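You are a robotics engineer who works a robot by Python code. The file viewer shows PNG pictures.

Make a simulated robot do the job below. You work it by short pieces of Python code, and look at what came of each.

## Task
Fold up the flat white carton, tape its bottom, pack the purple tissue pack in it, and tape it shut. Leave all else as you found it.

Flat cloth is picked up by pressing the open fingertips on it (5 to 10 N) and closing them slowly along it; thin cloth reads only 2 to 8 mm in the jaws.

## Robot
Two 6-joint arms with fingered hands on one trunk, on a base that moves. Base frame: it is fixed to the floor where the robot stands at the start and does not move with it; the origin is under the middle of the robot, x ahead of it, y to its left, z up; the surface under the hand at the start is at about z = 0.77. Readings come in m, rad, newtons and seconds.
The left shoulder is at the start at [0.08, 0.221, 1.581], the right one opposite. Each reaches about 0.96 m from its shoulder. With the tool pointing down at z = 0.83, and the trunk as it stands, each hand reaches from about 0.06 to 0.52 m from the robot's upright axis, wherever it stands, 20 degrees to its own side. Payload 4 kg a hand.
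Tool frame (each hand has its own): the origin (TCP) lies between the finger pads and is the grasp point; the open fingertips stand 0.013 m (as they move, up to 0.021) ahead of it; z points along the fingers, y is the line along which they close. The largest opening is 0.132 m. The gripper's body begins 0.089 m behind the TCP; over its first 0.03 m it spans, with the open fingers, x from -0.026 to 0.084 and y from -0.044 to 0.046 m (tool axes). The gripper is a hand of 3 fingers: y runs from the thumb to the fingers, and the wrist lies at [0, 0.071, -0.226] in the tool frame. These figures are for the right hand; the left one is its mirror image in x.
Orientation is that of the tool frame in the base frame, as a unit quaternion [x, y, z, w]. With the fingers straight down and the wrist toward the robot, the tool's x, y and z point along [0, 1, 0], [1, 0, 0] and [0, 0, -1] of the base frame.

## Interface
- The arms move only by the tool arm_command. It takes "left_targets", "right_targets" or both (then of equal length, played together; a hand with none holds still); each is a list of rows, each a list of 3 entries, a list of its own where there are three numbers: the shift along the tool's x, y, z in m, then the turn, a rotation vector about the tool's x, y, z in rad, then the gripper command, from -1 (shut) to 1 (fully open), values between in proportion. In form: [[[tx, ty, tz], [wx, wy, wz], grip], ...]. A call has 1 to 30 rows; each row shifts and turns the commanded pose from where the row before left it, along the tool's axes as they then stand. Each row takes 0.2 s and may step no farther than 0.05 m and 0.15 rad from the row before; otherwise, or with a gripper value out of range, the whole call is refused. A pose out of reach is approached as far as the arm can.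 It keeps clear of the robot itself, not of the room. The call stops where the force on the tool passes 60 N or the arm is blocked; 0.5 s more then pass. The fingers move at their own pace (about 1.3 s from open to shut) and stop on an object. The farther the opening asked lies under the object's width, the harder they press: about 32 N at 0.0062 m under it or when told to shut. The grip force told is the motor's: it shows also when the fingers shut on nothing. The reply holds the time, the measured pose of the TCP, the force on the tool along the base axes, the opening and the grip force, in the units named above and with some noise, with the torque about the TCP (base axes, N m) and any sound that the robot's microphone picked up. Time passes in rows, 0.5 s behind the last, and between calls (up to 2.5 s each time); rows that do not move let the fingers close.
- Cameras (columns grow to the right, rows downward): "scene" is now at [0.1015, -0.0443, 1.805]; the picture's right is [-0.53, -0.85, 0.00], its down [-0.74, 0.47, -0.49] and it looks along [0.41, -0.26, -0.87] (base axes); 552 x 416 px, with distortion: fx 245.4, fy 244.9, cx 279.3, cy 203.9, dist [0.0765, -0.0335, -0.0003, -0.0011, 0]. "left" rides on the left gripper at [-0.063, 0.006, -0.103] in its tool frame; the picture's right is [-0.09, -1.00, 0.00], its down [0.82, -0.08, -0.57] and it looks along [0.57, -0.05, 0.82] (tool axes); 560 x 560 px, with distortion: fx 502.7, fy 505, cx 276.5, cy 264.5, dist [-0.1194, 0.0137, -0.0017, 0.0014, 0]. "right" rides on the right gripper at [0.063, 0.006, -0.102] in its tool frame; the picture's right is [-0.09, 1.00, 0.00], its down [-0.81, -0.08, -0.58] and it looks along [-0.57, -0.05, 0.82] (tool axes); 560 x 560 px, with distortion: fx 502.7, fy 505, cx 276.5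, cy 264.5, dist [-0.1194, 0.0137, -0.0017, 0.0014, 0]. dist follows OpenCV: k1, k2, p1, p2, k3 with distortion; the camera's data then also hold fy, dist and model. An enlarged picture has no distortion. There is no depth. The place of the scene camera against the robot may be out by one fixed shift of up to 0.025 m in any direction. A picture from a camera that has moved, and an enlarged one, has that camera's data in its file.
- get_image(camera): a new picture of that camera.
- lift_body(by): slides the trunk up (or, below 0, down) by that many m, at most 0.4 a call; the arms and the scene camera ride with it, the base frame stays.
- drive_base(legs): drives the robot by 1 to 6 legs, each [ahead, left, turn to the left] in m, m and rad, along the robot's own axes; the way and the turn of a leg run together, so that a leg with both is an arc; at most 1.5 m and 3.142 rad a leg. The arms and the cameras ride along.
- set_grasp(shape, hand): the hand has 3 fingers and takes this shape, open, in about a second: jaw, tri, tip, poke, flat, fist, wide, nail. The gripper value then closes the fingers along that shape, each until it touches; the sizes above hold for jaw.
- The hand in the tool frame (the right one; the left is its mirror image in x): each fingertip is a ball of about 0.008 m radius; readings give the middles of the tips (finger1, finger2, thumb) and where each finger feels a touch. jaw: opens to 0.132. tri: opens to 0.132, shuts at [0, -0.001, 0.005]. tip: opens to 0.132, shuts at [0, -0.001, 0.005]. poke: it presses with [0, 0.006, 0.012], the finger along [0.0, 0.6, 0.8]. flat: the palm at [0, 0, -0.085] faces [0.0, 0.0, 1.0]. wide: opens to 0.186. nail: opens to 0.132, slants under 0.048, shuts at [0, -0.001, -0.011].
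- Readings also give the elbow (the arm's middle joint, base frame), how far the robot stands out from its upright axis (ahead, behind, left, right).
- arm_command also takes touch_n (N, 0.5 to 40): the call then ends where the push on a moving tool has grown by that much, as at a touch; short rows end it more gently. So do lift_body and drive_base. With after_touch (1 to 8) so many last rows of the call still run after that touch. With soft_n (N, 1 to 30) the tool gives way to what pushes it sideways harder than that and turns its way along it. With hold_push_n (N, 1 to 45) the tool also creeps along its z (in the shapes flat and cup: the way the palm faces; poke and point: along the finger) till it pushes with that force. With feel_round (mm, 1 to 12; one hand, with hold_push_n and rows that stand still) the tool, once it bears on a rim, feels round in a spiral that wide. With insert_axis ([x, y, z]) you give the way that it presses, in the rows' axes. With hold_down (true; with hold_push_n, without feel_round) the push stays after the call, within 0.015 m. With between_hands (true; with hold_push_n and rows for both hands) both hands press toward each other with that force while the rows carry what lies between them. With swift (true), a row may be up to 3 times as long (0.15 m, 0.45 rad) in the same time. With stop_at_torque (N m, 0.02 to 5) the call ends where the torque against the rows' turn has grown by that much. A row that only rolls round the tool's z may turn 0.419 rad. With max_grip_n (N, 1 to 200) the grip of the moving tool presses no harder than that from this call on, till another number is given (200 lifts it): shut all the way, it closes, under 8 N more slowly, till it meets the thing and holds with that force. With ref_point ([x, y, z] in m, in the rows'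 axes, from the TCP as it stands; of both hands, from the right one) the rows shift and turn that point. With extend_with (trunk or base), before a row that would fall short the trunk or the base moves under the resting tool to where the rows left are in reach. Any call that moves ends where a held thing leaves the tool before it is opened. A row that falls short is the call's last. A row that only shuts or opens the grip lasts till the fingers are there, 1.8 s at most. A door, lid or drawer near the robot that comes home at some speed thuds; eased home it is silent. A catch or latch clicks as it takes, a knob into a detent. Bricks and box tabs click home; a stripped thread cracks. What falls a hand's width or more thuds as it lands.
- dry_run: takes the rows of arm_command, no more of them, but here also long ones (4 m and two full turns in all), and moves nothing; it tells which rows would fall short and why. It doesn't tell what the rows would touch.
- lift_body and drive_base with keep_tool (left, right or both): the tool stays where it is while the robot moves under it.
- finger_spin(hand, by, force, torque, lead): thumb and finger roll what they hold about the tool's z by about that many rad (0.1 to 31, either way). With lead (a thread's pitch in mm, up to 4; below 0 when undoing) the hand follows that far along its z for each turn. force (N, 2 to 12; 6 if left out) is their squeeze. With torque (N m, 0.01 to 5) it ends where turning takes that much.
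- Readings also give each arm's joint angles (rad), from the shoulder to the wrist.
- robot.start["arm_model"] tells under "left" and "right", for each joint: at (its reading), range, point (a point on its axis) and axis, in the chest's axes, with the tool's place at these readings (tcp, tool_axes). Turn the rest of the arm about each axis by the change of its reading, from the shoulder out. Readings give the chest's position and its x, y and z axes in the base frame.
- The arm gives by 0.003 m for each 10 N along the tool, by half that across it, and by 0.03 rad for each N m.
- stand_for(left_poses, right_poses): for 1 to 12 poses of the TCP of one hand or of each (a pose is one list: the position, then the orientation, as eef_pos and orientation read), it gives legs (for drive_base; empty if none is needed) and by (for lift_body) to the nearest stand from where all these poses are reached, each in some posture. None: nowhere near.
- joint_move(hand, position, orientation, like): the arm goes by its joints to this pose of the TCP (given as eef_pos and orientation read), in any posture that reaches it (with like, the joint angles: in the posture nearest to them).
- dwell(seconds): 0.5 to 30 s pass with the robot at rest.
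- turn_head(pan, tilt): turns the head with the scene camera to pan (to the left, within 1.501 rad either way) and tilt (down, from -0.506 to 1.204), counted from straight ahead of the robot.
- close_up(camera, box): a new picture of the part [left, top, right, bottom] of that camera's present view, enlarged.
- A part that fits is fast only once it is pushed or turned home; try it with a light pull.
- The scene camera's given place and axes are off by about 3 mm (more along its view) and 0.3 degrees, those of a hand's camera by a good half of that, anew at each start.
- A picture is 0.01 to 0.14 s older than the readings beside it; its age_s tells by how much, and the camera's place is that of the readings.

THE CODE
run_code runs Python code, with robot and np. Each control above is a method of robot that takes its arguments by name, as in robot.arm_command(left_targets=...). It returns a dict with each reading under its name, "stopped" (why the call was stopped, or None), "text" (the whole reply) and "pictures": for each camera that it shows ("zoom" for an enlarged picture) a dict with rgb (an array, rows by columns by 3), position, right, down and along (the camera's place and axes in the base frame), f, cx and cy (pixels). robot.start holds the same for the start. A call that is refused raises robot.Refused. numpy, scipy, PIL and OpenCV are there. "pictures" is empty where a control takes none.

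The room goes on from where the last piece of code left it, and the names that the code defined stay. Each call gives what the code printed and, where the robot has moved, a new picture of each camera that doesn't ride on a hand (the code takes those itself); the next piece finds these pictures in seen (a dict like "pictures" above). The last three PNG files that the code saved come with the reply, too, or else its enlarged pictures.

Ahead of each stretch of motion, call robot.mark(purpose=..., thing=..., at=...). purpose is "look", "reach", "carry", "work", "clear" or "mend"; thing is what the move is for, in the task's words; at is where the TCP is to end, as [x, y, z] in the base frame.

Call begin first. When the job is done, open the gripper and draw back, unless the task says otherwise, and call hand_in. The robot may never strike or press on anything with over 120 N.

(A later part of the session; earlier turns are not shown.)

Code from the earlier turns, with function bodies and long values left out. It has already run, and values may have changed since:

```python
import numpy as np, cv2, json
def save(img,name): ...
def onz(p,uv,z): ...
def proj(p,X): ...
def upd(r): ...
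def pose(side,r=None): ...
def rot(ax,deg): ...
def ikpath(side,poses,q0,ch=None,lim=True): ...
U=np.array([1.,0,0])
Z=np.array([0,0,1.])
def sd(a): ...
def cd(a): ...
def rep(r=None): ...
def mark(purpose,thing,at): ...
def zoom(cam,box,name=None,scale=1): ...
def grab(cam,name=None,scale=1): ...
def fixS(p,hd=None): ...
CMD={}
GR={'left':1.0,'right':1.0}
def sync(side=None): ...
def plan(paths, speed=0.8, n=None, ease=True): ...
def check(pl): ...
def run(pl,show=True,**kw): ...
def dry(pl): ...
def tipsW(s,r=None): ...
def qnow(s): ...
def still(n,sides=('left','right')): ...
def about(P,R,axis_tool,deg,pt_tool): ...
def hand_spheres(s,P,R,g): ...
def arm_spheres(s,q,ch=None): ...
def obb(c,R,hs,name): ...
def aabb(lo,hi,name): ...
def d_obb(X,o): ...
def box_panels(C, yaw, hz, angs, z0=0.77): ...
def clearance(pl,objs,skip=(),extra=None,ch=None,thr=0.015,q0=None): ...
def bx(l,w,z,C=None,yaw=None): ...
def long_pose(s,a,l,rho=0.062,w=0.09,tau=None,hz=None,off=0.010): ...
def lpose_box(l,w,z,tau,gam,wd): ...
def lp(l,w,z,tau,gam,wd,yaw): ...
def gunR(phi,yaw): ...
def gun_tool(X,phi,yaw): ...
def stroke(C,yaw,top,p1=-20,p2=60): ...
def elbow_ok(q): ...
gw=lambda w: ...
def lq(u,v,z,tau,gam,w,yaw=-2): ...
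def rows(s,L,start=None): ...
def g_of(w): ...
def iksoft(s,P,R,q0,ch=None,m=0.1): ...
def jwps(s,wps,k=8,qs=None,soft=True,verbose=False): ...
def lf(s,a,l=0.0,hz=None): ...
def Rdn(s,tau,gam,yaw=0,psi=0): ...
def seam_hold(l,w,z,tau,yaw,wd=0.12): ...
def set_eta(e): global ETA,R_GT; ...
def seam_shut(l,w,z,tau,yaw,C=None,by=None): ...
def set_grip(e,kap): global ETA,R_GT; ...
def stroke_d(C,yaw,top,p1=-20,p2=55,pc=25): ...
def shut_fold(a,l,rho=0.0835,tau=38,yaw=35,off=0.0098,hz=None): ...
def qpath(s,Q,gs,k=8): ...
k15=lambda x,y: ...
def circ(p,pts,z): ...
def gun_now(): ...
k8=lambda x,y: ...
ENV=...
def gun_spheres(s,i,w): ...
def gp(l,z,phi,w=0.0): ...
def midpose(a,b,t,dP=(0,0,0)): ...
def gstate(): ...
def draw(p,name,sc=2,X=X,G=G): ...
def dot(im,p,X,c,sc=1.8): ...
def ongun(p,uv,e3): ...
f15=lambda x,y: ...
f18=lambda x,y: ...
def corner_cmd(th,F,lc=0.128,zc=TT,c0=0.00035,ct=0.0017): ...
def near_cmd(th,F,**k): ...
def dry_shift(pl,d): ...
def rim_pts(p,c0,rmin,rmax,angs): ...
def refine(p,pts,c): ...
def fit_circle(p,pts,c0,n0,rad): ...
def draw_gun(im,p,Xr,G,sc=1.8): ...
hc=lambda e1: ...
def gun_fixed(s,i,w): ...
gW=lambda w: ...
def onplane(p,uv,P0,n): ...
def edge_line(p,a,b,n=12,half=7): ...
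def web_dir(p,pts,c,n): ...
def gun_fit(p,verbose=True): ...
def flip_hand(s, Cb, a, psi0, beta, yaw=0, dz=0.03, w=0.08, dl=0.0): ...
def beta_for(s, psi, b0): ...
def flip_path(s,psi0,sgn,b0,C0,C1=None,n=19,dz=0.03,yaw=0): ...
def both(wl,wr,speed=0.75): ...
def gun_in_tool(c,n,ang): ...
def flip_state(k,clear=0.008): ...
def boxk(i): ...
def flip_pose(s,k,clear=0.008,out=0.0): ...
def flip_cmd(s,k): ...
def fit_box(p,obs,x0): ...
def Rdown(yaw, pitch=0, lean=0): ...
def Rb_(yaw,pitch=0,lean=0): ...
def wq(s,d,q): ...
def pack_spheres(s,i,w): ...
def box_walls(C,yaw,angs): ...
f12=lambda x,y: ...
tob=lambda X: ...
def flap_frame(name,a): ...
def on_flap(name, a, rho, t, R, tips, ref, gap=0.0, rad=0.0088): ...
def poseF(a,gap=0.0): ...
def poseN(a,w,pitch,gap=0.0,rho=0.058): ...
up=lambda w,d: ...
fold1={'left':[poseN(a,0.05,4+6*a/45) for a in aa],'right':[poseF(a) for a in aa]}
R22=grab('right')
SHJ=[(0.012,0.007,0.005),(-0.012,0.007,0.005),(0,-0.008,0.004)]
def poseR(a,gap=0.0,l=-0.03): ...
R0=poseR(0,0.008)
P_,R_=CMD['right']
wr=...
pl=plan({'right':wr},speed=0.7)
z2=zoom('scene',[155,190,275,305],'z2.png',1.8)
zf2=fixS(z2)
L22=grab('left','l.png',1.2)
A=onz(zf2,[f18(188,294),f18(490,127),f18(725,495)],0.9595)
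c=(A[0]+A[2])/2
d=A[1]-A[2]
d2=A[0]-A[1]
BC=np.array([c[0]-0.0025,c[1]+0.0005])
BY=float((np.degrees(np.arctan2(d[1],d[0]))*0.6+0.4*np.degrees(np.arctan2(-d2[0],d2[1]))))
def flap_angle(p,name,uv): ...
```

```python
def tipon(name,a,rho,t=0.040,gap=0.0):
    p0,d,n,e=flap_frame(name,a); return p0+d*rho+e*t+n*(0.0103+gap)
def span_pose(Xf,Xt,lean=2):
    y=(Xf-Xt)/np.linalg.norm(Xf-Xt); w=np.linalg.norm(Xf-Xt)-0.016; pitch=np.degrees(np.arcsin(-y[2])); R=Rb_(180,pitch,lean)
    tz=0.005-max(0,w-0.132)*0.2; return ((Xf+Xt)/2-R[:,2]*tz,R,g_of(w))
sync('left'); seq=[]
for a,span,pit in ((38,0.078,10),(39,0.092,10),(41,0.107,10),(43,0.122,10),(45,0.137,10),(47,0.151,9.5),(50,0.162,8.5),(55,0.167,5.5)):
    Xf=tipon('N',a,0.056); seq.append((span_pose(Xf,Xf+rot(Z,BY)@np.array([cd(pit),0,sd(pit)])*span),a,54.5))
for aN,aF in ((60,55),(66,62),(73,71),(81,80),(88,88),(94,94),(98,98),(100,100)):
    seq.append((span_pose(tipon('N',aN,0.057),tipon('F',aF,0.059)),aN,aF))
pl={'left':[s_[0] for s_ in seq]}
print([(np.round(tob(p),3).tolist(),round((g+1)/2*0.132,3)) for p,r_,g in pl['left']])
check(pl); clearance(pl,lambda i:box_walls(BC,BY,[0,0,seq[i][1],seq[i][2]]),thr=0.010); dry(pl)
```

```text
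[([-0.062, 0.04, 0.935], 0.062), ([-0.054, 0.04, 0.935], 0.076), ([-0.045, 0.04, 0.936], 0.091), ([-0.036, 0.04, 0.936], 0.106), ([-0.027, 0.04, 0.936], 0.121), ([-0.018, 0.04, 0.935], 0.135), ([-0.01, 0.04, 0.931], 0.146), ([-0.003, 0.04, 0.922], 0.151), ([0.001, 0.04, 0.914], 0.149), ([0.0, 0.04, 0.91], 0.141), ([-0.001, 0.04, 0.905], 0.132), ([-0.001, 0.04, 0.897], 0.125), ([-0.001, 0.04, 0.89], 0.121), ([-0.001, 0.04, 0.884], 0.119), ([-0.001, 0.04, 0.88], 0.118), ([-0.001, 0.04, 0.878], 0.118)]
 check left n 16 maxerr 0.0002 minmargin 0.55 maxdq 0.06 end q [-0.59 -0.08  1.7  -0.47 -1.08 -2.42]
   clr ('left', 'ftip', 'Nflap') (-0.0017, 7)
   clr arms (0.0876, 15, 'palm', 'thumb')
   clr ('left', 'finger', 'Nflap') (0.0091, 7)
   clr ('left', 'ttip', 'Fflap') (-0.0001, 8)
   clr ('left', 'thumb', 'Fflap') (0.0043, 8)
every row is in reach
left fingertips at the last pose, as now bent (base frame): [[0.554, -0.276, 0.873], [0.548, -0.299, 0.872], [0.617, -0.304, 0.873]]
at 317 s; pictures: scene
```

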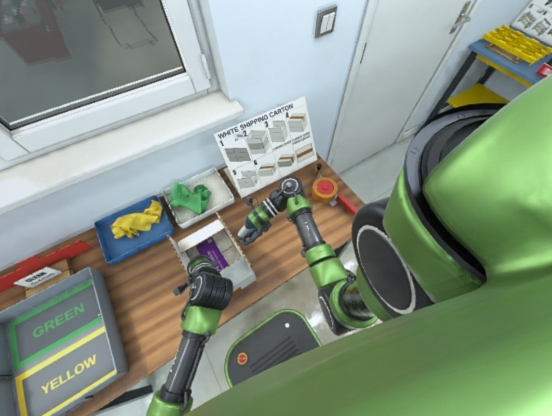

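```python
mark('work','white carton: hold both short top flaps down',pl['left'][-1][0])
r=run({'left':pl['left'][:8]},max_grip_n=6)
print(tob(tipsW('left')).round(4)); print([l for l in r['text'].split('\n') if l.startswith('left_f')])
z2=zoom('scene',[155,190,275,305],'z2.png',1.8); zf2=fixS(z2)
L22=grab('left','l.png',1.2)
```

```text
t=320.1 stopped: None | base [ 0.203 -0.158 -0.002] chest z 1.503
  left [ 0.6389 -0.1197  0.9222] z [ 0.1   0.04 -0.99] y [-0.99 -0.03 -0.1 ] F [-1.  -0.5  2.2] M [-0.02  0.1   0.01] w 0.1512 g 0.1 q [-0.63 -0.14  1.87 -0.54 -1.12 -2.4 ]
  right [ 0.6145 -0.274   0.9501] z [ 0.01  0.57 -0.82] y [ 0.05 -0.82 -0.57] F [ 0.6 -0.4  0. ] M [ 0.02  0.01 -0.01] w 0.0 g 8.0 q [ 0.24 -0.1   1.7  -1.84  1.83 -1.66]
   ['left_touch: [-, [0.0126, 0.0842, -0.0006], -]']
   err left [-0.4 -0.1 -0.1] mm [ 0.1 -0.2 -0.2]
[[-0.0929  0.0524  0.9174]
 [-0.0938  0.0285  0.9163]
 [ 0.0796  0.0394  0.9315]]
['left_finger_force: 0.1', 'left_fingertips: [[-0.012, 0.0896, -0.0037], [0.0119, 0.0904, -0.0035], [-0.0002, -0.0835, -0.001]]']
at 322 s; pictures: scene, z2.png, l.png
```

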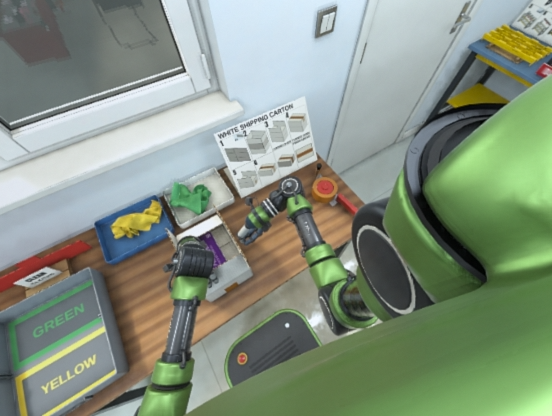

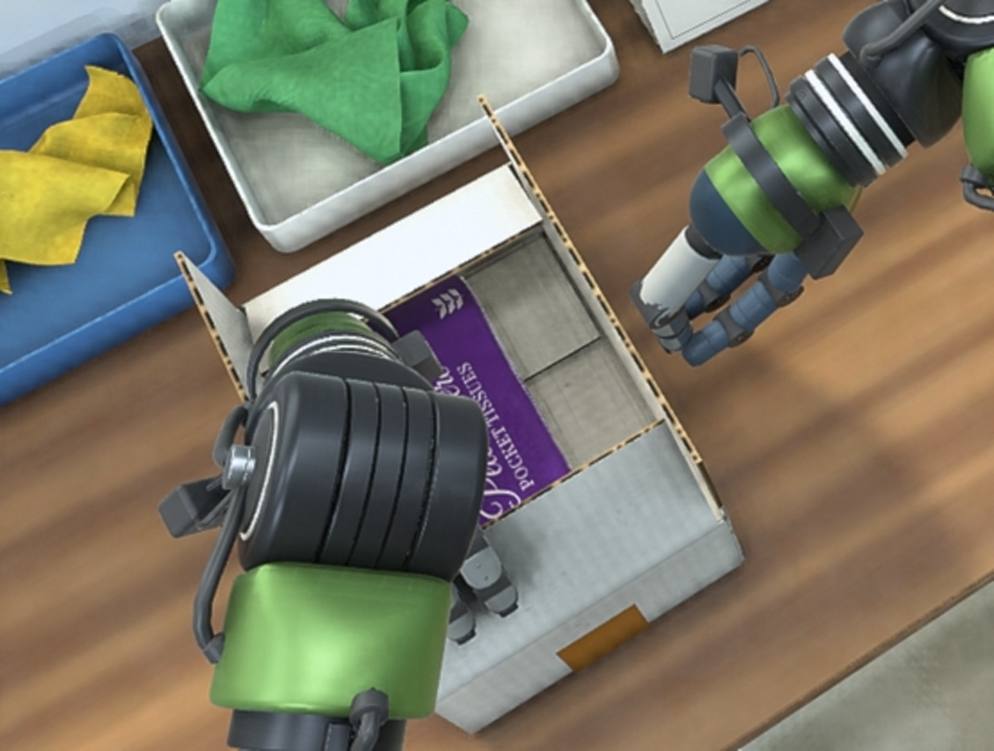

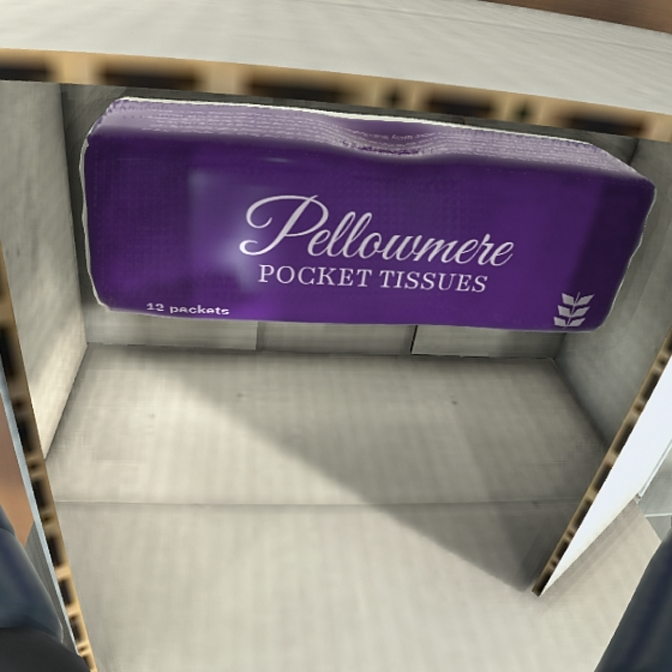

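```python
def remeasure(p,pts,z=0.9595):
    global BC,BY
    A=onz(p,pts,z); c=(A[0]+A[2])/2; d=A[1]-A[2]; d2=A[0]-A[1]; y1,y2=np.degrees(np.arctan2(d[1],d[0])),np.degrees(np.arctan2(-d2[0],d2[1]))
    BC=np.array([c[0]-0.0025,c[1]+0.0005]); BY=float(0.6*y1+0.4*y2); print(BC.round(4),round(y1,1),round(y2,1),np.linalg.norm(d).round(4),np.linalg.norm(d2).round(4))
remeasure(zf2,[f18(178,254),f18(481,96),f18(701,464)])
flap_angle(zf2,'F',f18(480,255)); flap_angle(zf2,'N',f18(580,468))
print(tob(tipsW('left')).round(4), tob(pose('right')[0]))
print('F edge from left cam',[tob(onz(L22,[f12(537,594),f12(668,365)],z_)).round(4).tolist() for z_ in (0.918,0.924)])
print('L edge from left cam',tob(onz(L22,[f12(20,64),f12(340,92),f12(650,122)],0.9595)).round(4).tolist())
```

```text
[ 0.6656 -0.16  ] 0.7 0.5 0.2432 0.1718
54.5 0.5 | 55.0 0.2 | 55.5 0.9 | 
26.0 0.6 | 26.5 0.0 | 27.0 0.5 | 113.0 0.9 | 113.5 0.4 | 114.0 0.1 | 114.5 0.6 | 
[[-0.116   0.0509  0.9174]
 [-0.1163  0.027   0.9163]
 [ 0.0567  0.0422  0.9315]] [-0.0523 -0.1135  0.9501]
F edge from left cam [[[0.0591, -0.0822, 0.918], [0.0619, 0.0179, 0.918]], [[0.0533, -0.0721, 0.924], [0.056, 0.0224, 0.924]]]
L edge from left cam [[-0.0676, 0.0844, 0.9595], [-0.0347, 0.0837, 0.9595], [0.0021, 0.0844, 0.9595]]
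at 322 s; pictures: none, as the robot has not moved
```

```python
def wide_tips(w):
    return np.array([0,np.interp(w,[0.05,0.13,0.151,0.186],[0.033,0.074,0.088,0.102]),np.interp(w,[0.05,0.12,0.151,0.186],[0.005,0.004,-0.003,-0.013])]),np.array([0,-np.interp(w,[0.05,0.151,0.186],[0.033,0.0835,0.103]),np.interp(w,[0.05,0.12,0.151,0.186],[0.004,0.004,-0.001,-0.013])])
def span_pose(Xf,Xt,lean=2):
    span=np.linalg.norm(Xf-Xt); ws=np.linspace(0.05,0.186,137); w=ws[np.argmin([abs(np.linalg.norm(np.subtract(*wide_tips(x)))-span) for x in ws])]
    f,t=wide_tips(w); pitch=np.degrees(np.arcsin((Xt-Xf)[2]/span))+np.degrees(np.arctan2(t[2]-f[2],f[1]-t[1]))
    R=Rb_(180,pitch,lean); return (Xf-R@f,R,g_of(w))
sync('left'); Xf=tipsW('left')[:2].mean(0); ul=rot(Z,BY)@U
seq=[span_pose(Xf+ul*0.001,Xf+ul*sp+Z*dz) for sp,dz in ((0.181,0.017),(0.190,0.016),(0.197,0.011),(0.198,0.003))]
print([(np.round(tob(p),3).tolist(),round((g+1)/2*0.132,3)) for p,r_,g in seq],tob(CMD['left'][0]))
r=run({'left':seq},max_grip_n=12)
print(tob(tipsW('left')).round(4)); print([l for l in r['text'].split('\n') if l.startswith('left_f')])
z2=zoom('scene',[155,190,275,305],'z2.png',1.8); zf2=fixS(z2)
```

```text
[([-0.023, 0.039, 0.92], 0.161), ([-0.019, 0.039, 0.917], 0.17), ([-0.016, 0.039, 0.912], 0.177), ([-0.016, 0.039, 0.908], 0.178)] [-0.0262  0.0406  0.9222]
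t=325.2 stopped: None | base [ 0.203 -0.158 -0.002] chest z 1.503
  left [ 0.65   -0.1225  0.9087] z [ 0.01  0.03 -1.  ] y [-1.   -0.02 -0.02] F [-0.7 -0.   0.6] M [0.04 0.03 0.03] w 0.1771 g 0.1 q [-0.58 -0.09  1.79 -0.45 -1.13 -2.48]
  right [ 0.6145 -0.2741  0.95  ] z [ 0.01  0.57 -0.82] y [ 0.05 -0.82 -0.57] F [-0.4 -0.2  0.3] M [ 0.04 -0.02  0.03] w 0.0 g 8.1 q [ 0.24 -0.1   1.7  -1.84  1.83 -1.66]
   ['left_touch: [[-0.0109, 0.0695, -0.0397], [0.0129, 0.0714, -0.0405], -]']
   err left [ 1.  -1.6  0.8] mm [-0.1  0.1  0.3]
[[-0.1121  0.0495  0.917 ]
 [-0.1165  0.0255  0.9196]
 [ 0.0818  0.0379  0.9197]]
['left_finger_force: 0.1', 'left_fingertips: [[-0.0126, 0.0967, -0.0094], [0.0112, 0.1012, -0.0128], [-0.0001, -0.0971, -0.0095]]']
at 326 s; pictures: scene, z2.png
```

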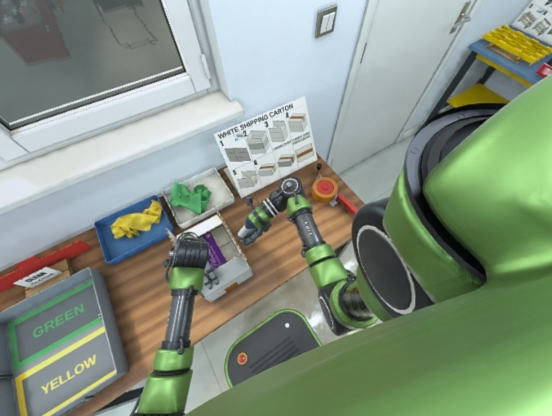

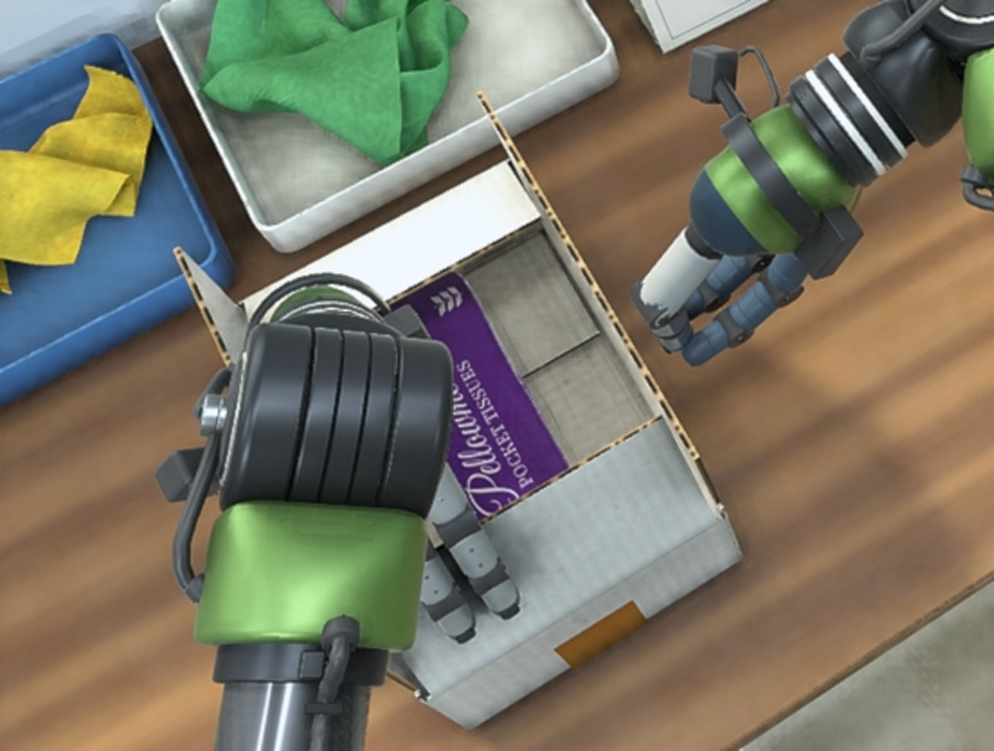

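```python
BC=BC+np.array([0.002,0])
seq=[(span_pose(tipon('N',aN,rN),tipon('F',aF,0.061)),aN,aF) for aN,aF,rN in ((30,55,0.046),(37,57,0.047),(45,60,0.048),(54,64,0.049),(63,70,0.05),(72,77,0.05),(81,84,0.05),(89,90,0.05),(95,95,0.05),(99,99,0.05),(100,100,0.05))]
pl={'left':[s_[0] for s_ in seq]}
print([(np.round(tob(p),3).tolist(),round((g+1)/2*0.132,3)) for p,r_,g in pl['left']])
check(pl); clearance(pl,lambda i:box_walls(BC,BY,[0,0,None,None]),thr=0.014)
r=run(pl,max_grip_n=12)
print(tob(tipsW('left')).round(4)); print([l for l in r['text'].split('\n') if l.startswith('left_f')])
z2=zoom('scene',[155,190,275,305],'z2.png',1.8); zf2=fixS(z2)
L22=grab('left','l.png',1.2)
```

```text
[([-0.015, 0.04, 0.907], 0.174), ([-0.012, 0.04, 0.908], 0.167), ([-0.009, 0.04, 0.909], 0.157), ([-0.006, 0.04, 0.908], 0.148), ([-0.005, 0.04, 0.904], 0.14), ([-0.006, 0.04, 0.898], 0.133), ([-0.005, 0.04, 0.892], 0.128), ([-0.005, 0.04, 0.886], 0.124), ([-0.005, 0.04, 0.881], 0.123), ([-0.005, 0.04, 0.878], 0.122), ([-0.005, 0.04, 0.877], 0.122)]
 check left n 11 maxerr 0.0001 minmargin 0.49 maxdq 0.02 end q [-0.55 -0.03  1.65 -0.43 -1.06 -2.49]
   clr ('right', 'thumb', 'Rflap') (0.0109, 0)
   clr arms (0.0942, 9, 'palm', 'thumb')
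   clr ('left', 'cam', 'Lflap') (0.0112, 10)
t=330.5 stopped: None | base [ 0.203 -0.158 -0.002] chest z 1.503
  left [ 0.6626 -0.1222  0.8824] z [-0.03  0.03 -1.  ] y [-1.   -0.01  0.03] F [-3.3  0.6 13.4] M [-0.07  0.82 -0.03] w 0.1657 g 5.2 q [-0.55 -0.03  1.66 -0.41 -1.09 -2.5 ]
  right [ 0.614  -0.2741  0.9501] z [ 0.01  0.57 -0.82] y [ 0.05 -0.82 -0.57] F [-0.6  1.1  0.6] M [-0.01 -0.01 -0.04] w 0.0 g 7.9 q [ 0.24 -0.1   1.69 -1.84  1.83 -1.67]
   ['left_touch: [[-0.011, 0.0889, -0.0033], [0.0122, 0.0899, -0.0025], [-0.0003, -0.0857, 0.0039]]']
   err left [ 0.5 -2.1  5.8] mm [-0.3  0.9  0.1]
[[-0.0974  0.0493  0.8919]
 [-0.0981  0.0251  0.8923]
 [ 0.0816  0.0374  0.8833]]
['left_finger_force: 5.2', 'left_fingertips: [[-0.0118, 0.0931, -0.0065], [0.0124, 0.0938, -0.0076], [0.0004, -0.0861, -0.0033]]']
at 332 s; pictures: scene, z2.png, l.png
```

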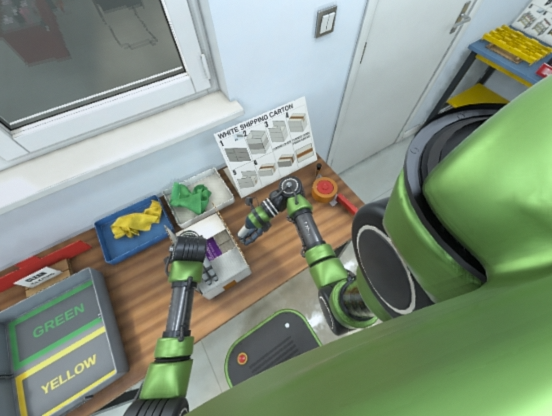

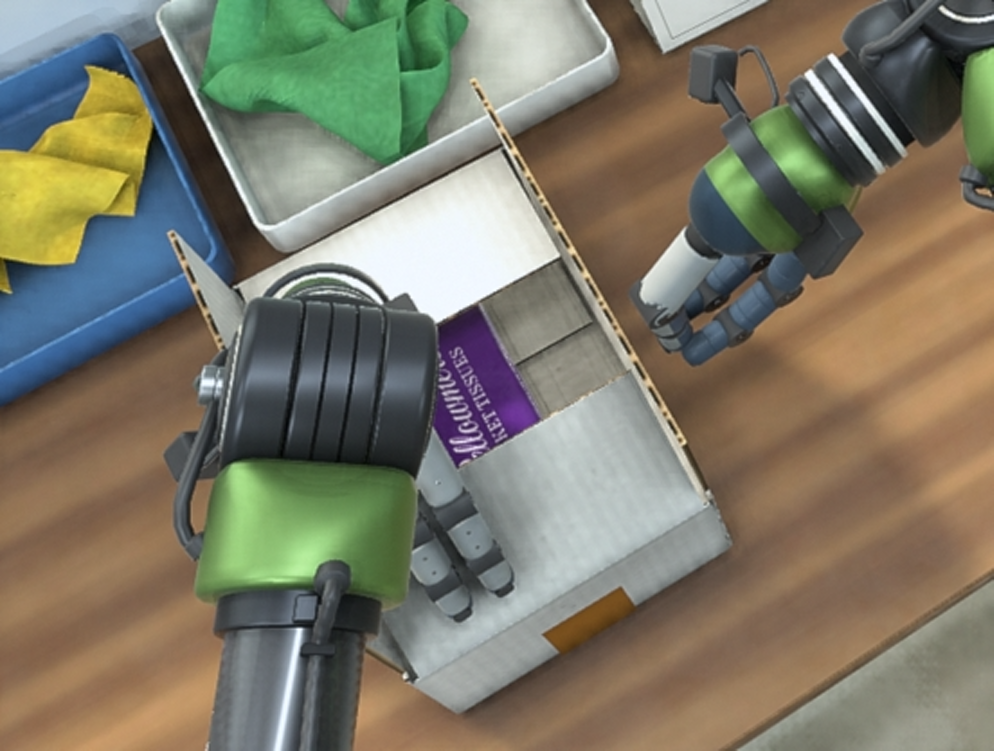

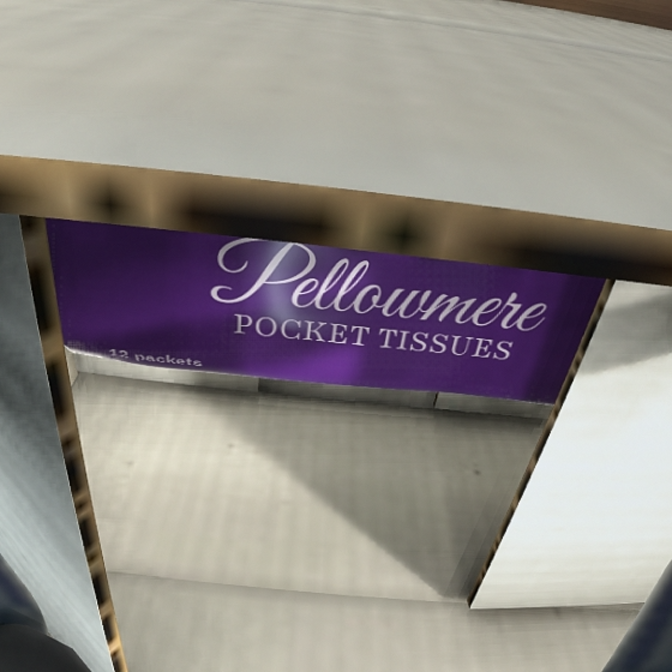

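```python
remeasure(zf2,[f18(171,232),f18(474,80),f18(686,445)])
flap_angle(zf2,'F',f18(520,280)); flap_angle(zf2,'N',f18(570,403))
T_=tipsW('left'); print(tob(T_).round(4), tob(pose('right')[0]))
```

```text
[ 0.6781 -0.1597] 0.1 -0.4 0.2425 0.1717
85.5 0.8 | 86.0 0.4 | 86.5 0.0 | 87.0 0.3 | 87.5 0.7 | 
50.0 0.9 | 50.5 0.7 | 51.0 0.5 | 51.5 0.2 | 52.0 0.0 | 52.5 0.2 | 53.0 0.4 | 53.5 0.6 | 54.0 0.8 | 82.0 0.9 | 82.5 0.7 | 83.0 0.5 | 83.5 0.3 | 84.0 0.1 | 84.5 0.1 | 85.0 0.3 | 85.5 0.6 | 86.0 0.8 | 
[[-0.1086  0.0478  0.8919]
 [-0.1089  0.0235  0.8923]
 [ 0.0706  0.0382  0.8833]] [-0.0639 -0.1145  0.9501]
at 332 s; pictures: none, as the robot has not moved
```

```python
P_,R_=CMD['left']; th=R_.T@(T_[2]-pose('left')[0])
seq=[]
for k in (0.25,0.5,0.75,1.0):
    P2,R2=about(P_,R_,[1,0,0],3.6*k,th); seq.append((P2+np.array([0.001,0,-0.004])*k,R2,GR['left']))
print([(p+r_@np.array([0,0.093,-0.007])).round(4) for p,r_,g in (seq[0],seq[-1])])
r=run({'left':seq},touch_n=14)
T_=tipsW('left'); print(tob(T_).round(4))
z2=zoom('scene',[155,190,275,305],'z2.png',1.8); zf2=fixS(z2)
L22=grab('left','l.png',1.2)
```

```text
[array([ 0.5694, -0.1214,  0.881 ]), array([ 0.5701, -0.1211,  0.8695])]
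t=336.0 stopped: None | base [ 0.203 -0.158 -0.002] chest z 1.502
  left [ 0.6657 -0.1223  0.8735] z [ 0.03  0.03 -1.  ] y [-1.   -0.01 -0.03] F [ 1.1  0.5 13.2] M [-0.02  0.72 -0.03] w 0.1641 g 12.2 q [-0.56 -0.05  1.65 -0.47 -1.01 -2.44]
  right [ 0.6144 -0.2742  0.9502] z [ 0.01  0.57 -0.82] y [ 0.05 -0.82 -0.57] F [ 0.8 -0.1 -0.5] M [-0.02  0.01  0.03] w 0.0 g 7.8 q [ 0.24 -0.1   1.69 -1.84  1.83 -1.66]
   ['left_touch: [[-0.0116, 0.0896, 0.0004], [0.0126, 0.0936, 0.0003], [-0.0009, -0.0832, 0.0062]]']
   err left [ 2.4 -2.3  6.3] mm [-0.3  1.   0.1]
[[-0.1024  0.0474  0.8766]
 [-0.1029  0.0241  0.8763]
 [ 0.0705  0.0384  0.878 ]]
at 338 s; pictures: scene, z2.png, l.png
```

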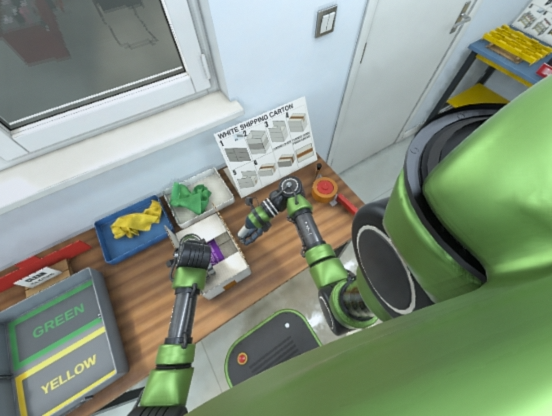

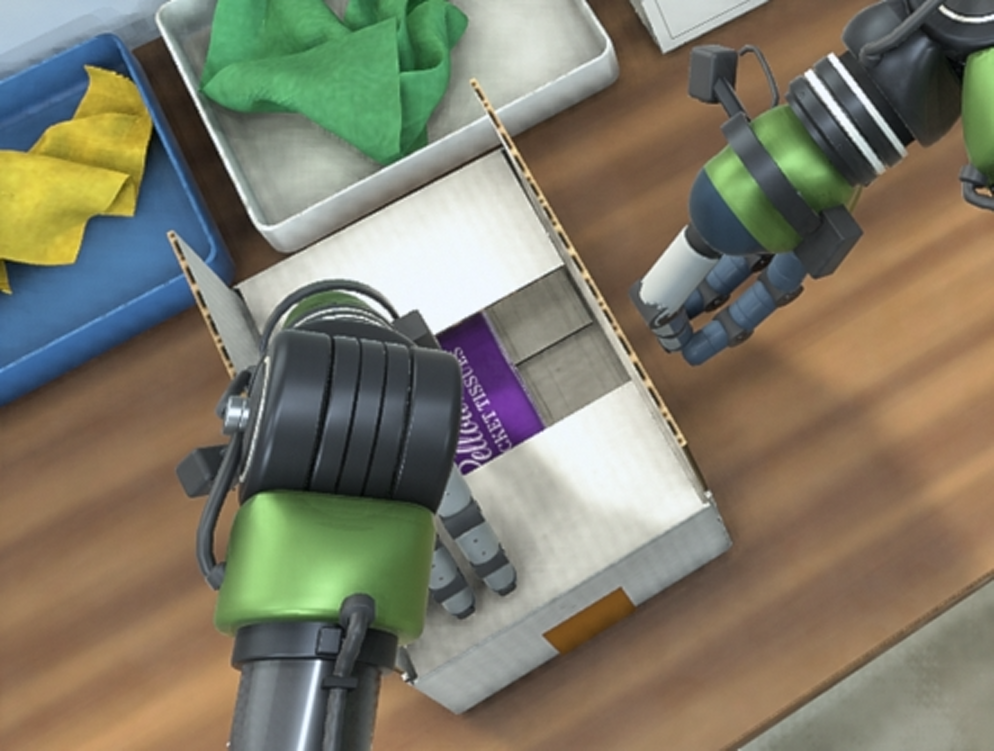

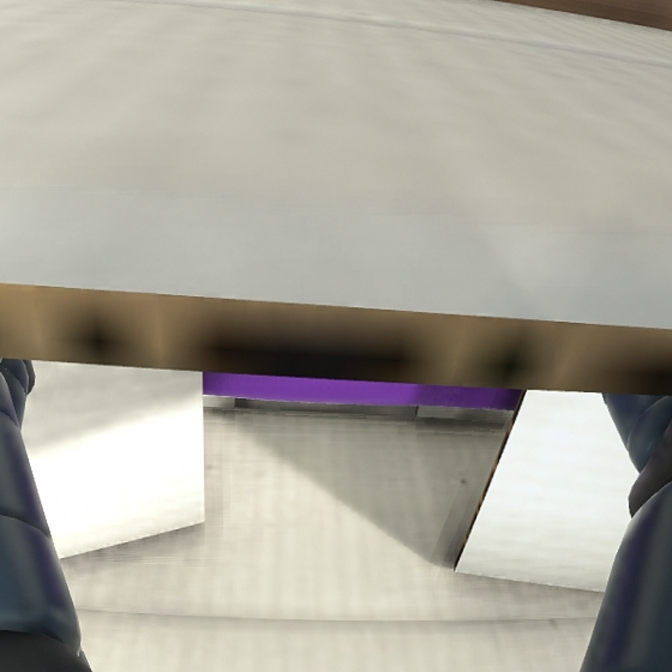

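```python
sync('right')
aa=[0,4,10,18,26,34,42,50,58,66,74,81,86,89]
fr=[poseR(0,0.008,-0.052),poseR(0,0.003,-0.036)]+[poseR(a,0,-0.032) for a in aa]
pl={'right':fr}; check(pl); clearance(pl,lambda i:box_walls(BC,BY,[0,([0,0]+aa)[i],None,None]),thr=0.008); dry(pl)
mark('work','white carton: fold the right long top flap',fr[-1][0])
r=run(pl)
z2=zoom('scene',[155,190,275,305],'z2.png',1.8); zf2=fixS(z2)
R22=grab('right','r.png',1.2)
print(tob(tipsW('right')).round(4))
```

```text
check right n 16 maxerr 0.0002 minmargin 0.24 maxdq 0.04 end q [-0.01 -0.04  1.46 -1.82  1.48 -1.75]
   clr ('left', 'cam', 'Lflap') (0.0032, 15)
   clr arms (0.0203, 11, 'palm', 'thumb')
   clr ('right', 'thumb', 'Rflap') (0.0043, 2)
   clr ('right', 'ftip', 'Rflap') (0.0001, 9)
   clr ('right', 'ttip', 'Rflap') (0.0017, 9)
   clr ('right', 'finger', 'Rflap') (0.004, 15)
every row is in reach
right fingertips at the last pose, as now bent (base frame): [[0.58, -0.364, 0.887], [0.557, -0.357, 0.887], [0.569, -0.355, 0.892]]
t=343.7 stopped: None | base [ 0.203 -0.158 -0.002] chest z 1.502
  left [ 0.667  -0.1225  0.8691] z [ 0.05  0.03 -1.  ] y [-1.   -0.01 -0.06] F [2.2 1.1 5.5] M [-0.    0.07  0.02] w 0.1207 g 1.0 q [-0.57 -0.06  1.65 -0.49 -0.99 -2.42]
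  right [ 0.6476 -0.1861  0.8959] z [ 0.05  0.57 -0.82] y [-0.   -0.82 -0.58] F [-0.8 -3.3  5.2] M [-0.06  0.01  0.04] w 0.0 g 8.2 q [-0.02 -0.05  1.48 -1.82  1.48 -1.74]
   ['left_touch: [[-0.0071, 0.0718, 0.0137], [0.0154, 0.0684, 0.0142], [0.0042, -0.0751, 0.0124]]']
   err right [1.7 0.2 2. ] mm [ 0.1 -0.  -0. ]
[[-0.018  -0.0272  0.8895]
 [-0.0428 -0.026   0.8902]
 [-0.0299 -0.0228  0.8952]]
at 344 s; pictures: scene, z2.png, r.png
```

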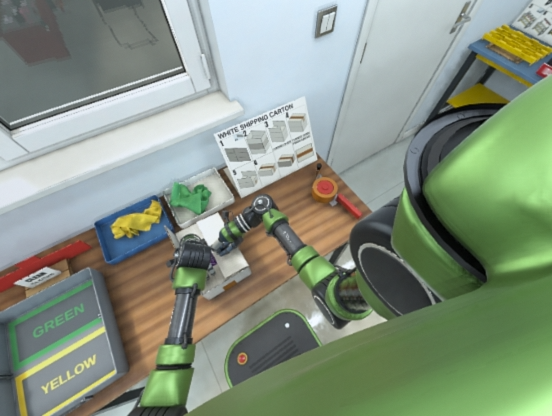

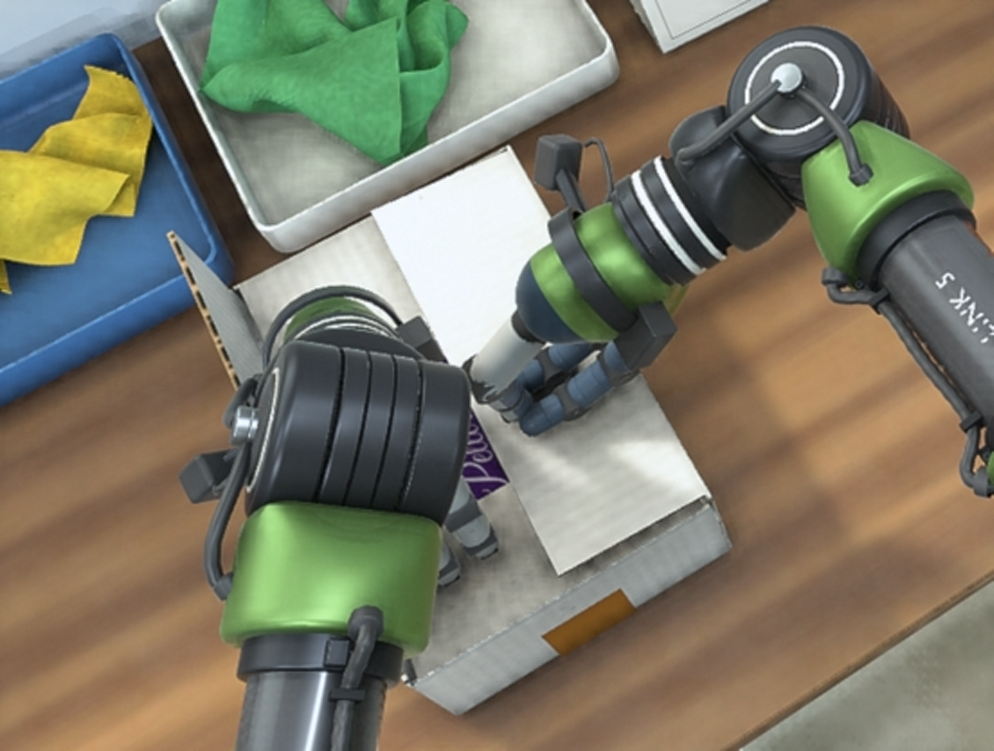

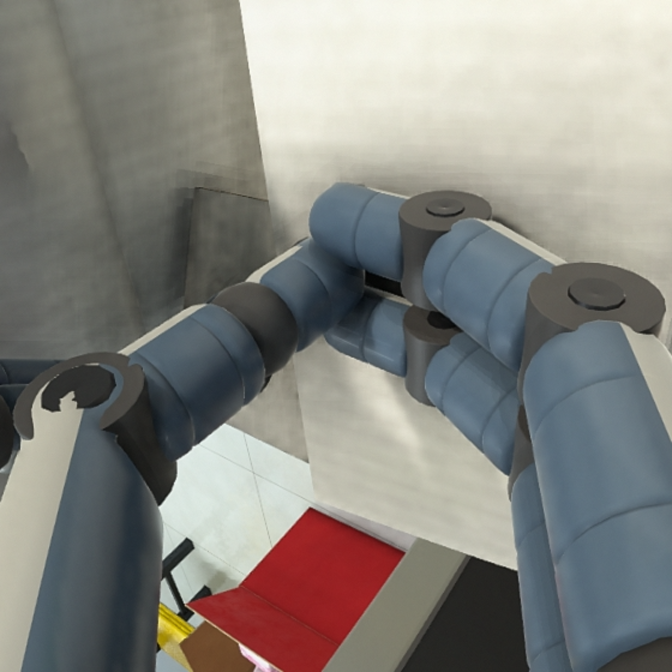

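```python
mark('work','white carton: hold the right long top flap down',CMD['right'][0])
r=run(still(4,('right',)),hold_push_n=17,hold_down=True,insert_axis=[float(x) for x in CMD['right'][1].T@(-Z)])
print(tob(tipsW('right')).round(4))
sync('left'); P_,R_=CMD['left']
def poseL(a,gap=0.0,l=-0.09):
    P,R,g=shut_fold(a,l,rho=0.0835 if a>60 else 0.078+0.0055*a/60,off=0.0098+gap); return (P,R,-1)
L0=poseL(0,0.008)
wl=[(P_+np.array([0,0.003,0.06]),R_,g_of(0.12)),(bx(-0.015,0.05,0.992),Rb_(180,2,0),g_of(0.08)),(bx(-0.06,0.105,0.995),rot(Z,BY)@Rdown(245,10,-18),g_of(0.02)),up(L0,[0,0.008,0.018]),L0]
pl=plan({'left':wl},speed=0.8); check(pl); clearance(pl,ENV+box_walls(BC,BY,[0,90,None,None]),thr=0.012); dry(pl)
q0={'left':ikpath('left',[(p,r_) for p,r_,g in pl['left']],qnow('left'))[0][-1]}
aL=[0,4,10,18,26,34,42,50,58,66,74,81,86,89]; fl={'left':[poseL(a) for a in aL]}
clearance(fl,lambda i:box_walls(BC,BY,[aL[i],90,None,None]),q0=q0,thr=0.006); dry({'left':pl['left'][1::2]+fl['left']})
```

```text
t=344.9 stopped: None | base [ 0.203 -0.158 -0.002] chest z 1.502
  left [ 0.667  -0.1225  0.8691] z [ 0.05  0.03 -1.  ] y [-1.   -0.01 -0.06] F [2.3 0.6 5.4] M [-0.05  0.06  0.02] w 0.1207 g 0.9 q [-0.57 -0.06  1.65 -0.49 -0.99 -2.42]
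  right [ 0.6458 -0.187   0.8871] z [ 0.05  0.57 -0.82] y [-0.   -0.82 -0.58] F [ 0.7 -1.1  5.1] M [-0.06  0.08  0.01] w 0.0 g 7.8 q [-0.02 -0.04  1.44 -1.82  1.47 -1.76]
   ['left_mean force: [2.4, -0.45, 6.04]', 'left_touch: [[-0.0072, 0.0726, 0.0138], [0.0163, 0.0682, 0.0138], [0.0043, -0.0748, 0.0123]]', 'right_mean force: [-0.08, -1.71, 5.36]', 'right_touch: [-, [-0.0123, 0.0246, -0.0028], -]']
   err right [-0.  -0.6 -6.8] mm [ 0.1 -0.  -0. ]
[[-0.0192 -0.0265  0.8823]
 [-0.0445 -0.0268  0.8814]
 [-0.0316 -0.0236  0.8864]]
 check left n 25 maxerr 0.0000 minmargin 0.12 maxdq 0.12 end q [-0.2  -0.3   2.11 -0.03 -1.83 -0.77]
   clr ('right', 'finger', 'Rflap') (-0.0022, 0)
   clr ('right', 'ftip', 'Rflap') (-0.0011, 24)
   clr ('right', 'ttip', 'Rflap') (0.0002, 0)
   clr arms (0.0253, 0, 'finger', 'thumb')
   clr ('left', 'ftip', 'Lflap') (-0.0002, 24)
   clr ('left', 'finger', 'Lflap') (0.0045, 24)
   clr ('left', 'ttip', 'Lflap') (0.0072, 24)
every row is in reach
left fingertips at the last pose, as now bent (base frame): [[0.553, -0.273, 0.988], [0.575, -0.263, 0.986], [0.53, -0.167, 0.905]]
   clr ('left', 'finger', 'Lflap') (0.0047, 0)
   clr ('left', 'ftip', 'Lflap') (-0.0085, 3)
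   clr ('left', 'ttip', 'Lflap') (-0.0017, 7)
   clr ('right', 'finger', 'Rflap') (-0.0022, 0)
   clr ('right', 'ftip', 'Rflap') (-0.0011, 13)
   clr ('right', 'ttip', 'Rflap') (0.0002, 0)
   clr arms (0.0284, 13, 'finger', 'thumb')
   clr ('left', 'thumb', 'Lflap') (-0.0007, 13)
   clr ('left', 'ftip', 'Rflap') (-0.0007, 13)
   clr ('left', 'ttip', 'Rflap') (0.0002, 13)
every row is in reach
left fingertips at the last pose, as now bent (base frame): [[0.525, -0.37, 0.921], [0.547, -0.36, 0.919], [0.502, -0.263, 0.838]]
at 345 s; pictures: scene
```

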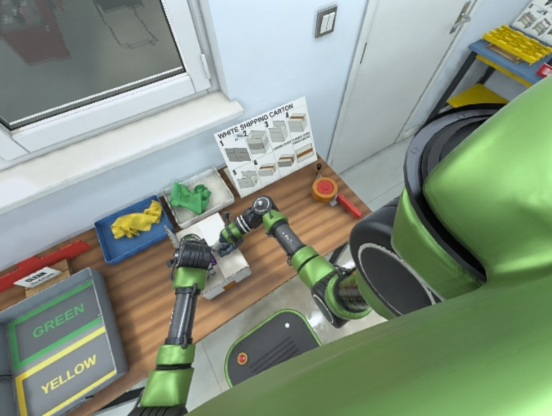

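```python
r=upd(robot.dwell(seconds=0.5)); rep(r); print([l for l in r['text'].split('\n') if 'press' in l])
print(tob(tipsW('right')).round(4))
R22=grab('right','r.png',1.2)
z2=zoom('scene',[155,190,275,305],'z2.png',1.8); zf2=fixS(z2)
```

```text
t=345.4 stopped: None | base [ 0.203 -0.158 -0.002] chest z 1.502
  left [ 0.6669 -0.1225  0.8692] z [ 0.05  0.03 -1.  ] y [-1.   -0.01 -0.06] F [1.6 1.8 6.1] M [-0.04  0.09  0.02] w 0.1207 g 0.6 q [-0.57 -0.06  1.65 -0.49 -0.99 -2.42]
  right [ 0.647  -0.1863  0.8859] z [ 0.05  0.57 -0.82] y [-0.   -0.82 -0.58] F [-1.5 -2.8 11.5] M [-0.2   0.16  0.  ] w 0.0 g 8.2 q [-0.02 -0.04  1.44 -1.82  1.47 -1.77]
   ['left_mean force: [3.07, -0.49, 5.66]', 'left_touch: [[-0.0069, 0.0724, 0.0131], [0.016, 0.0686, 0.014], [0.0036, -0.0742, 0.0125]]', 'right_mean force: [-0.82, -0.82, 7.68]', 'right_touch: [-, [-0.0118, 0.0237, -0.0038], -]']
['right_still pressing with: 17']
[[-0.0189 -0.0272  0.8821]
 [-0.0426 -0.0254  0.8809]
 [-0.031  -0.0211  0.8862]]
at 345 s; pictures: scene, r.png, z2.png
```

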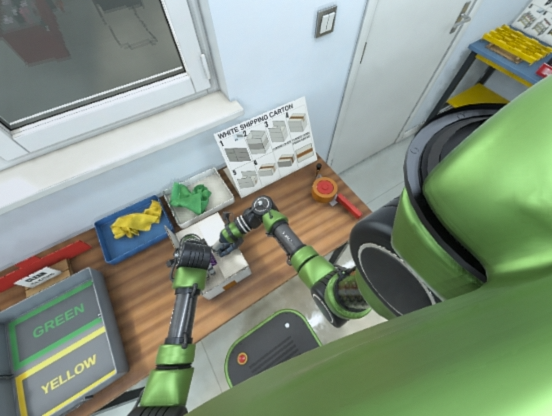

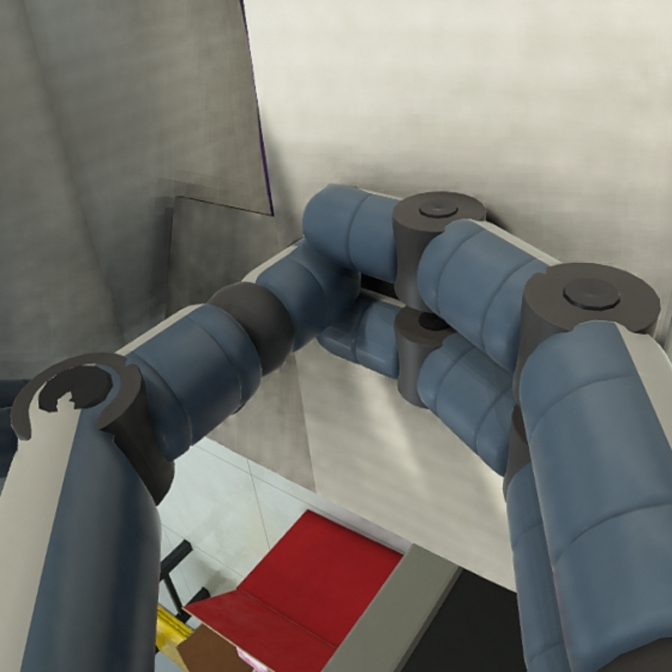

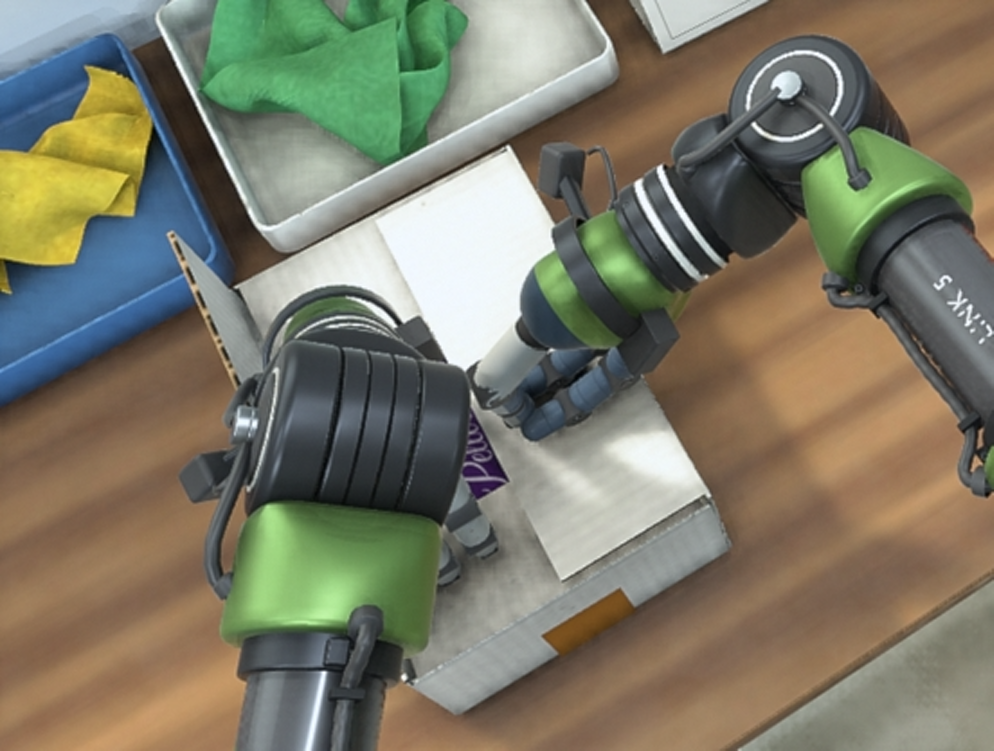

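```python
HZL=0.8725; TOP=0.8745; TT=0.873
def poseL(a,gap=0.0,l=-0.09):
    P,R,g=shut_fold(a,l,rho=float(np.interp(a,[0,45,85],[0.077,0.072,0.0835])),off=0.0098+gap+0.006*max(0,1-a/60)); return (P,R,-1)
L0=poseL(0,0.007)
sync('left'); P_,R_=CMD['left']
wl=[(P_+np.array([0,0.003,0.06]),R_,g_of(0.12)),(bx(-0.015,0.05,0.992),Rb_(180,2,0),g_of(0.08)),(bx(-0.06,0.11,0.995),rot(Z,BY)@Rdown(245,10,-18),g_of(0.02)),up(L0,[0,0.006,0.018]),L0]
pl=plan({'left':wl},speed=0.8); clearance(pl,ENV+box_walls(BC,BY,[0,None,None,None]),thr=0.012)
mark('reach','white carton: the left long top flap',L0[0])
r=run(pl,max_grip_n=6); print([l for l in r['text'].split('\n') if 'press' in l])
z2=zoom('scene',[155,190,275,305],'z2.png',1.8); zf2=fixS(z2)
L22=grab('left','l.png',1.2); print(tob(tipsW('left')).round(4))
```

```text
clr arms (0.0253, 0, 'finger', 'thumb')
   clr ('left', 'ftip', 'Lflap') (0.0048, 24)
   clr ('left', 'finger', 'Lflap') (0.0052, 24)
t=351.8 stopped: None | base [ 0.203 -0.158 -0.002] chest z 1.502
  left [ 0.5846 -0.0488  0.9488] z [ 0.35 -0.5  -0.79] y [ 0.45 -0.64  0.62] F [ 0.9 -0.4  0.1] M [-0.02  0.03  0.  ] w 0.0 g 5.9 q [-0.17 -0.32  2.11 -0.02 -1.81 -0.79]
  right [ 0.647  -0.1868  0.8854] z [ 0.06  0.57 -0.82] y [-0.   -0.82 -0.57] F [-1.4 -4.7 16.7] M [-0.25  0.15  0.01] w 0.0 g 7.8 q [-0.02 -0.04  1.44 -1.82  1.47 -1.77]
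   ['right_touch: [[0.0112, 0.0237, -0.0019], [-0.012, 0.023, -0.0033], -]']
   err left [-3.   1.5 -2.3] mm [0.  0.  0.3]
['right_still pressing with: 17']
[[-0.1     0.099   0.9474]
 [-0.0793  0.112   0.949 ]
 [-0.0952  0.1117  0.944 ]]
at 354 s; pictures: scene, z2.png, l.png
```

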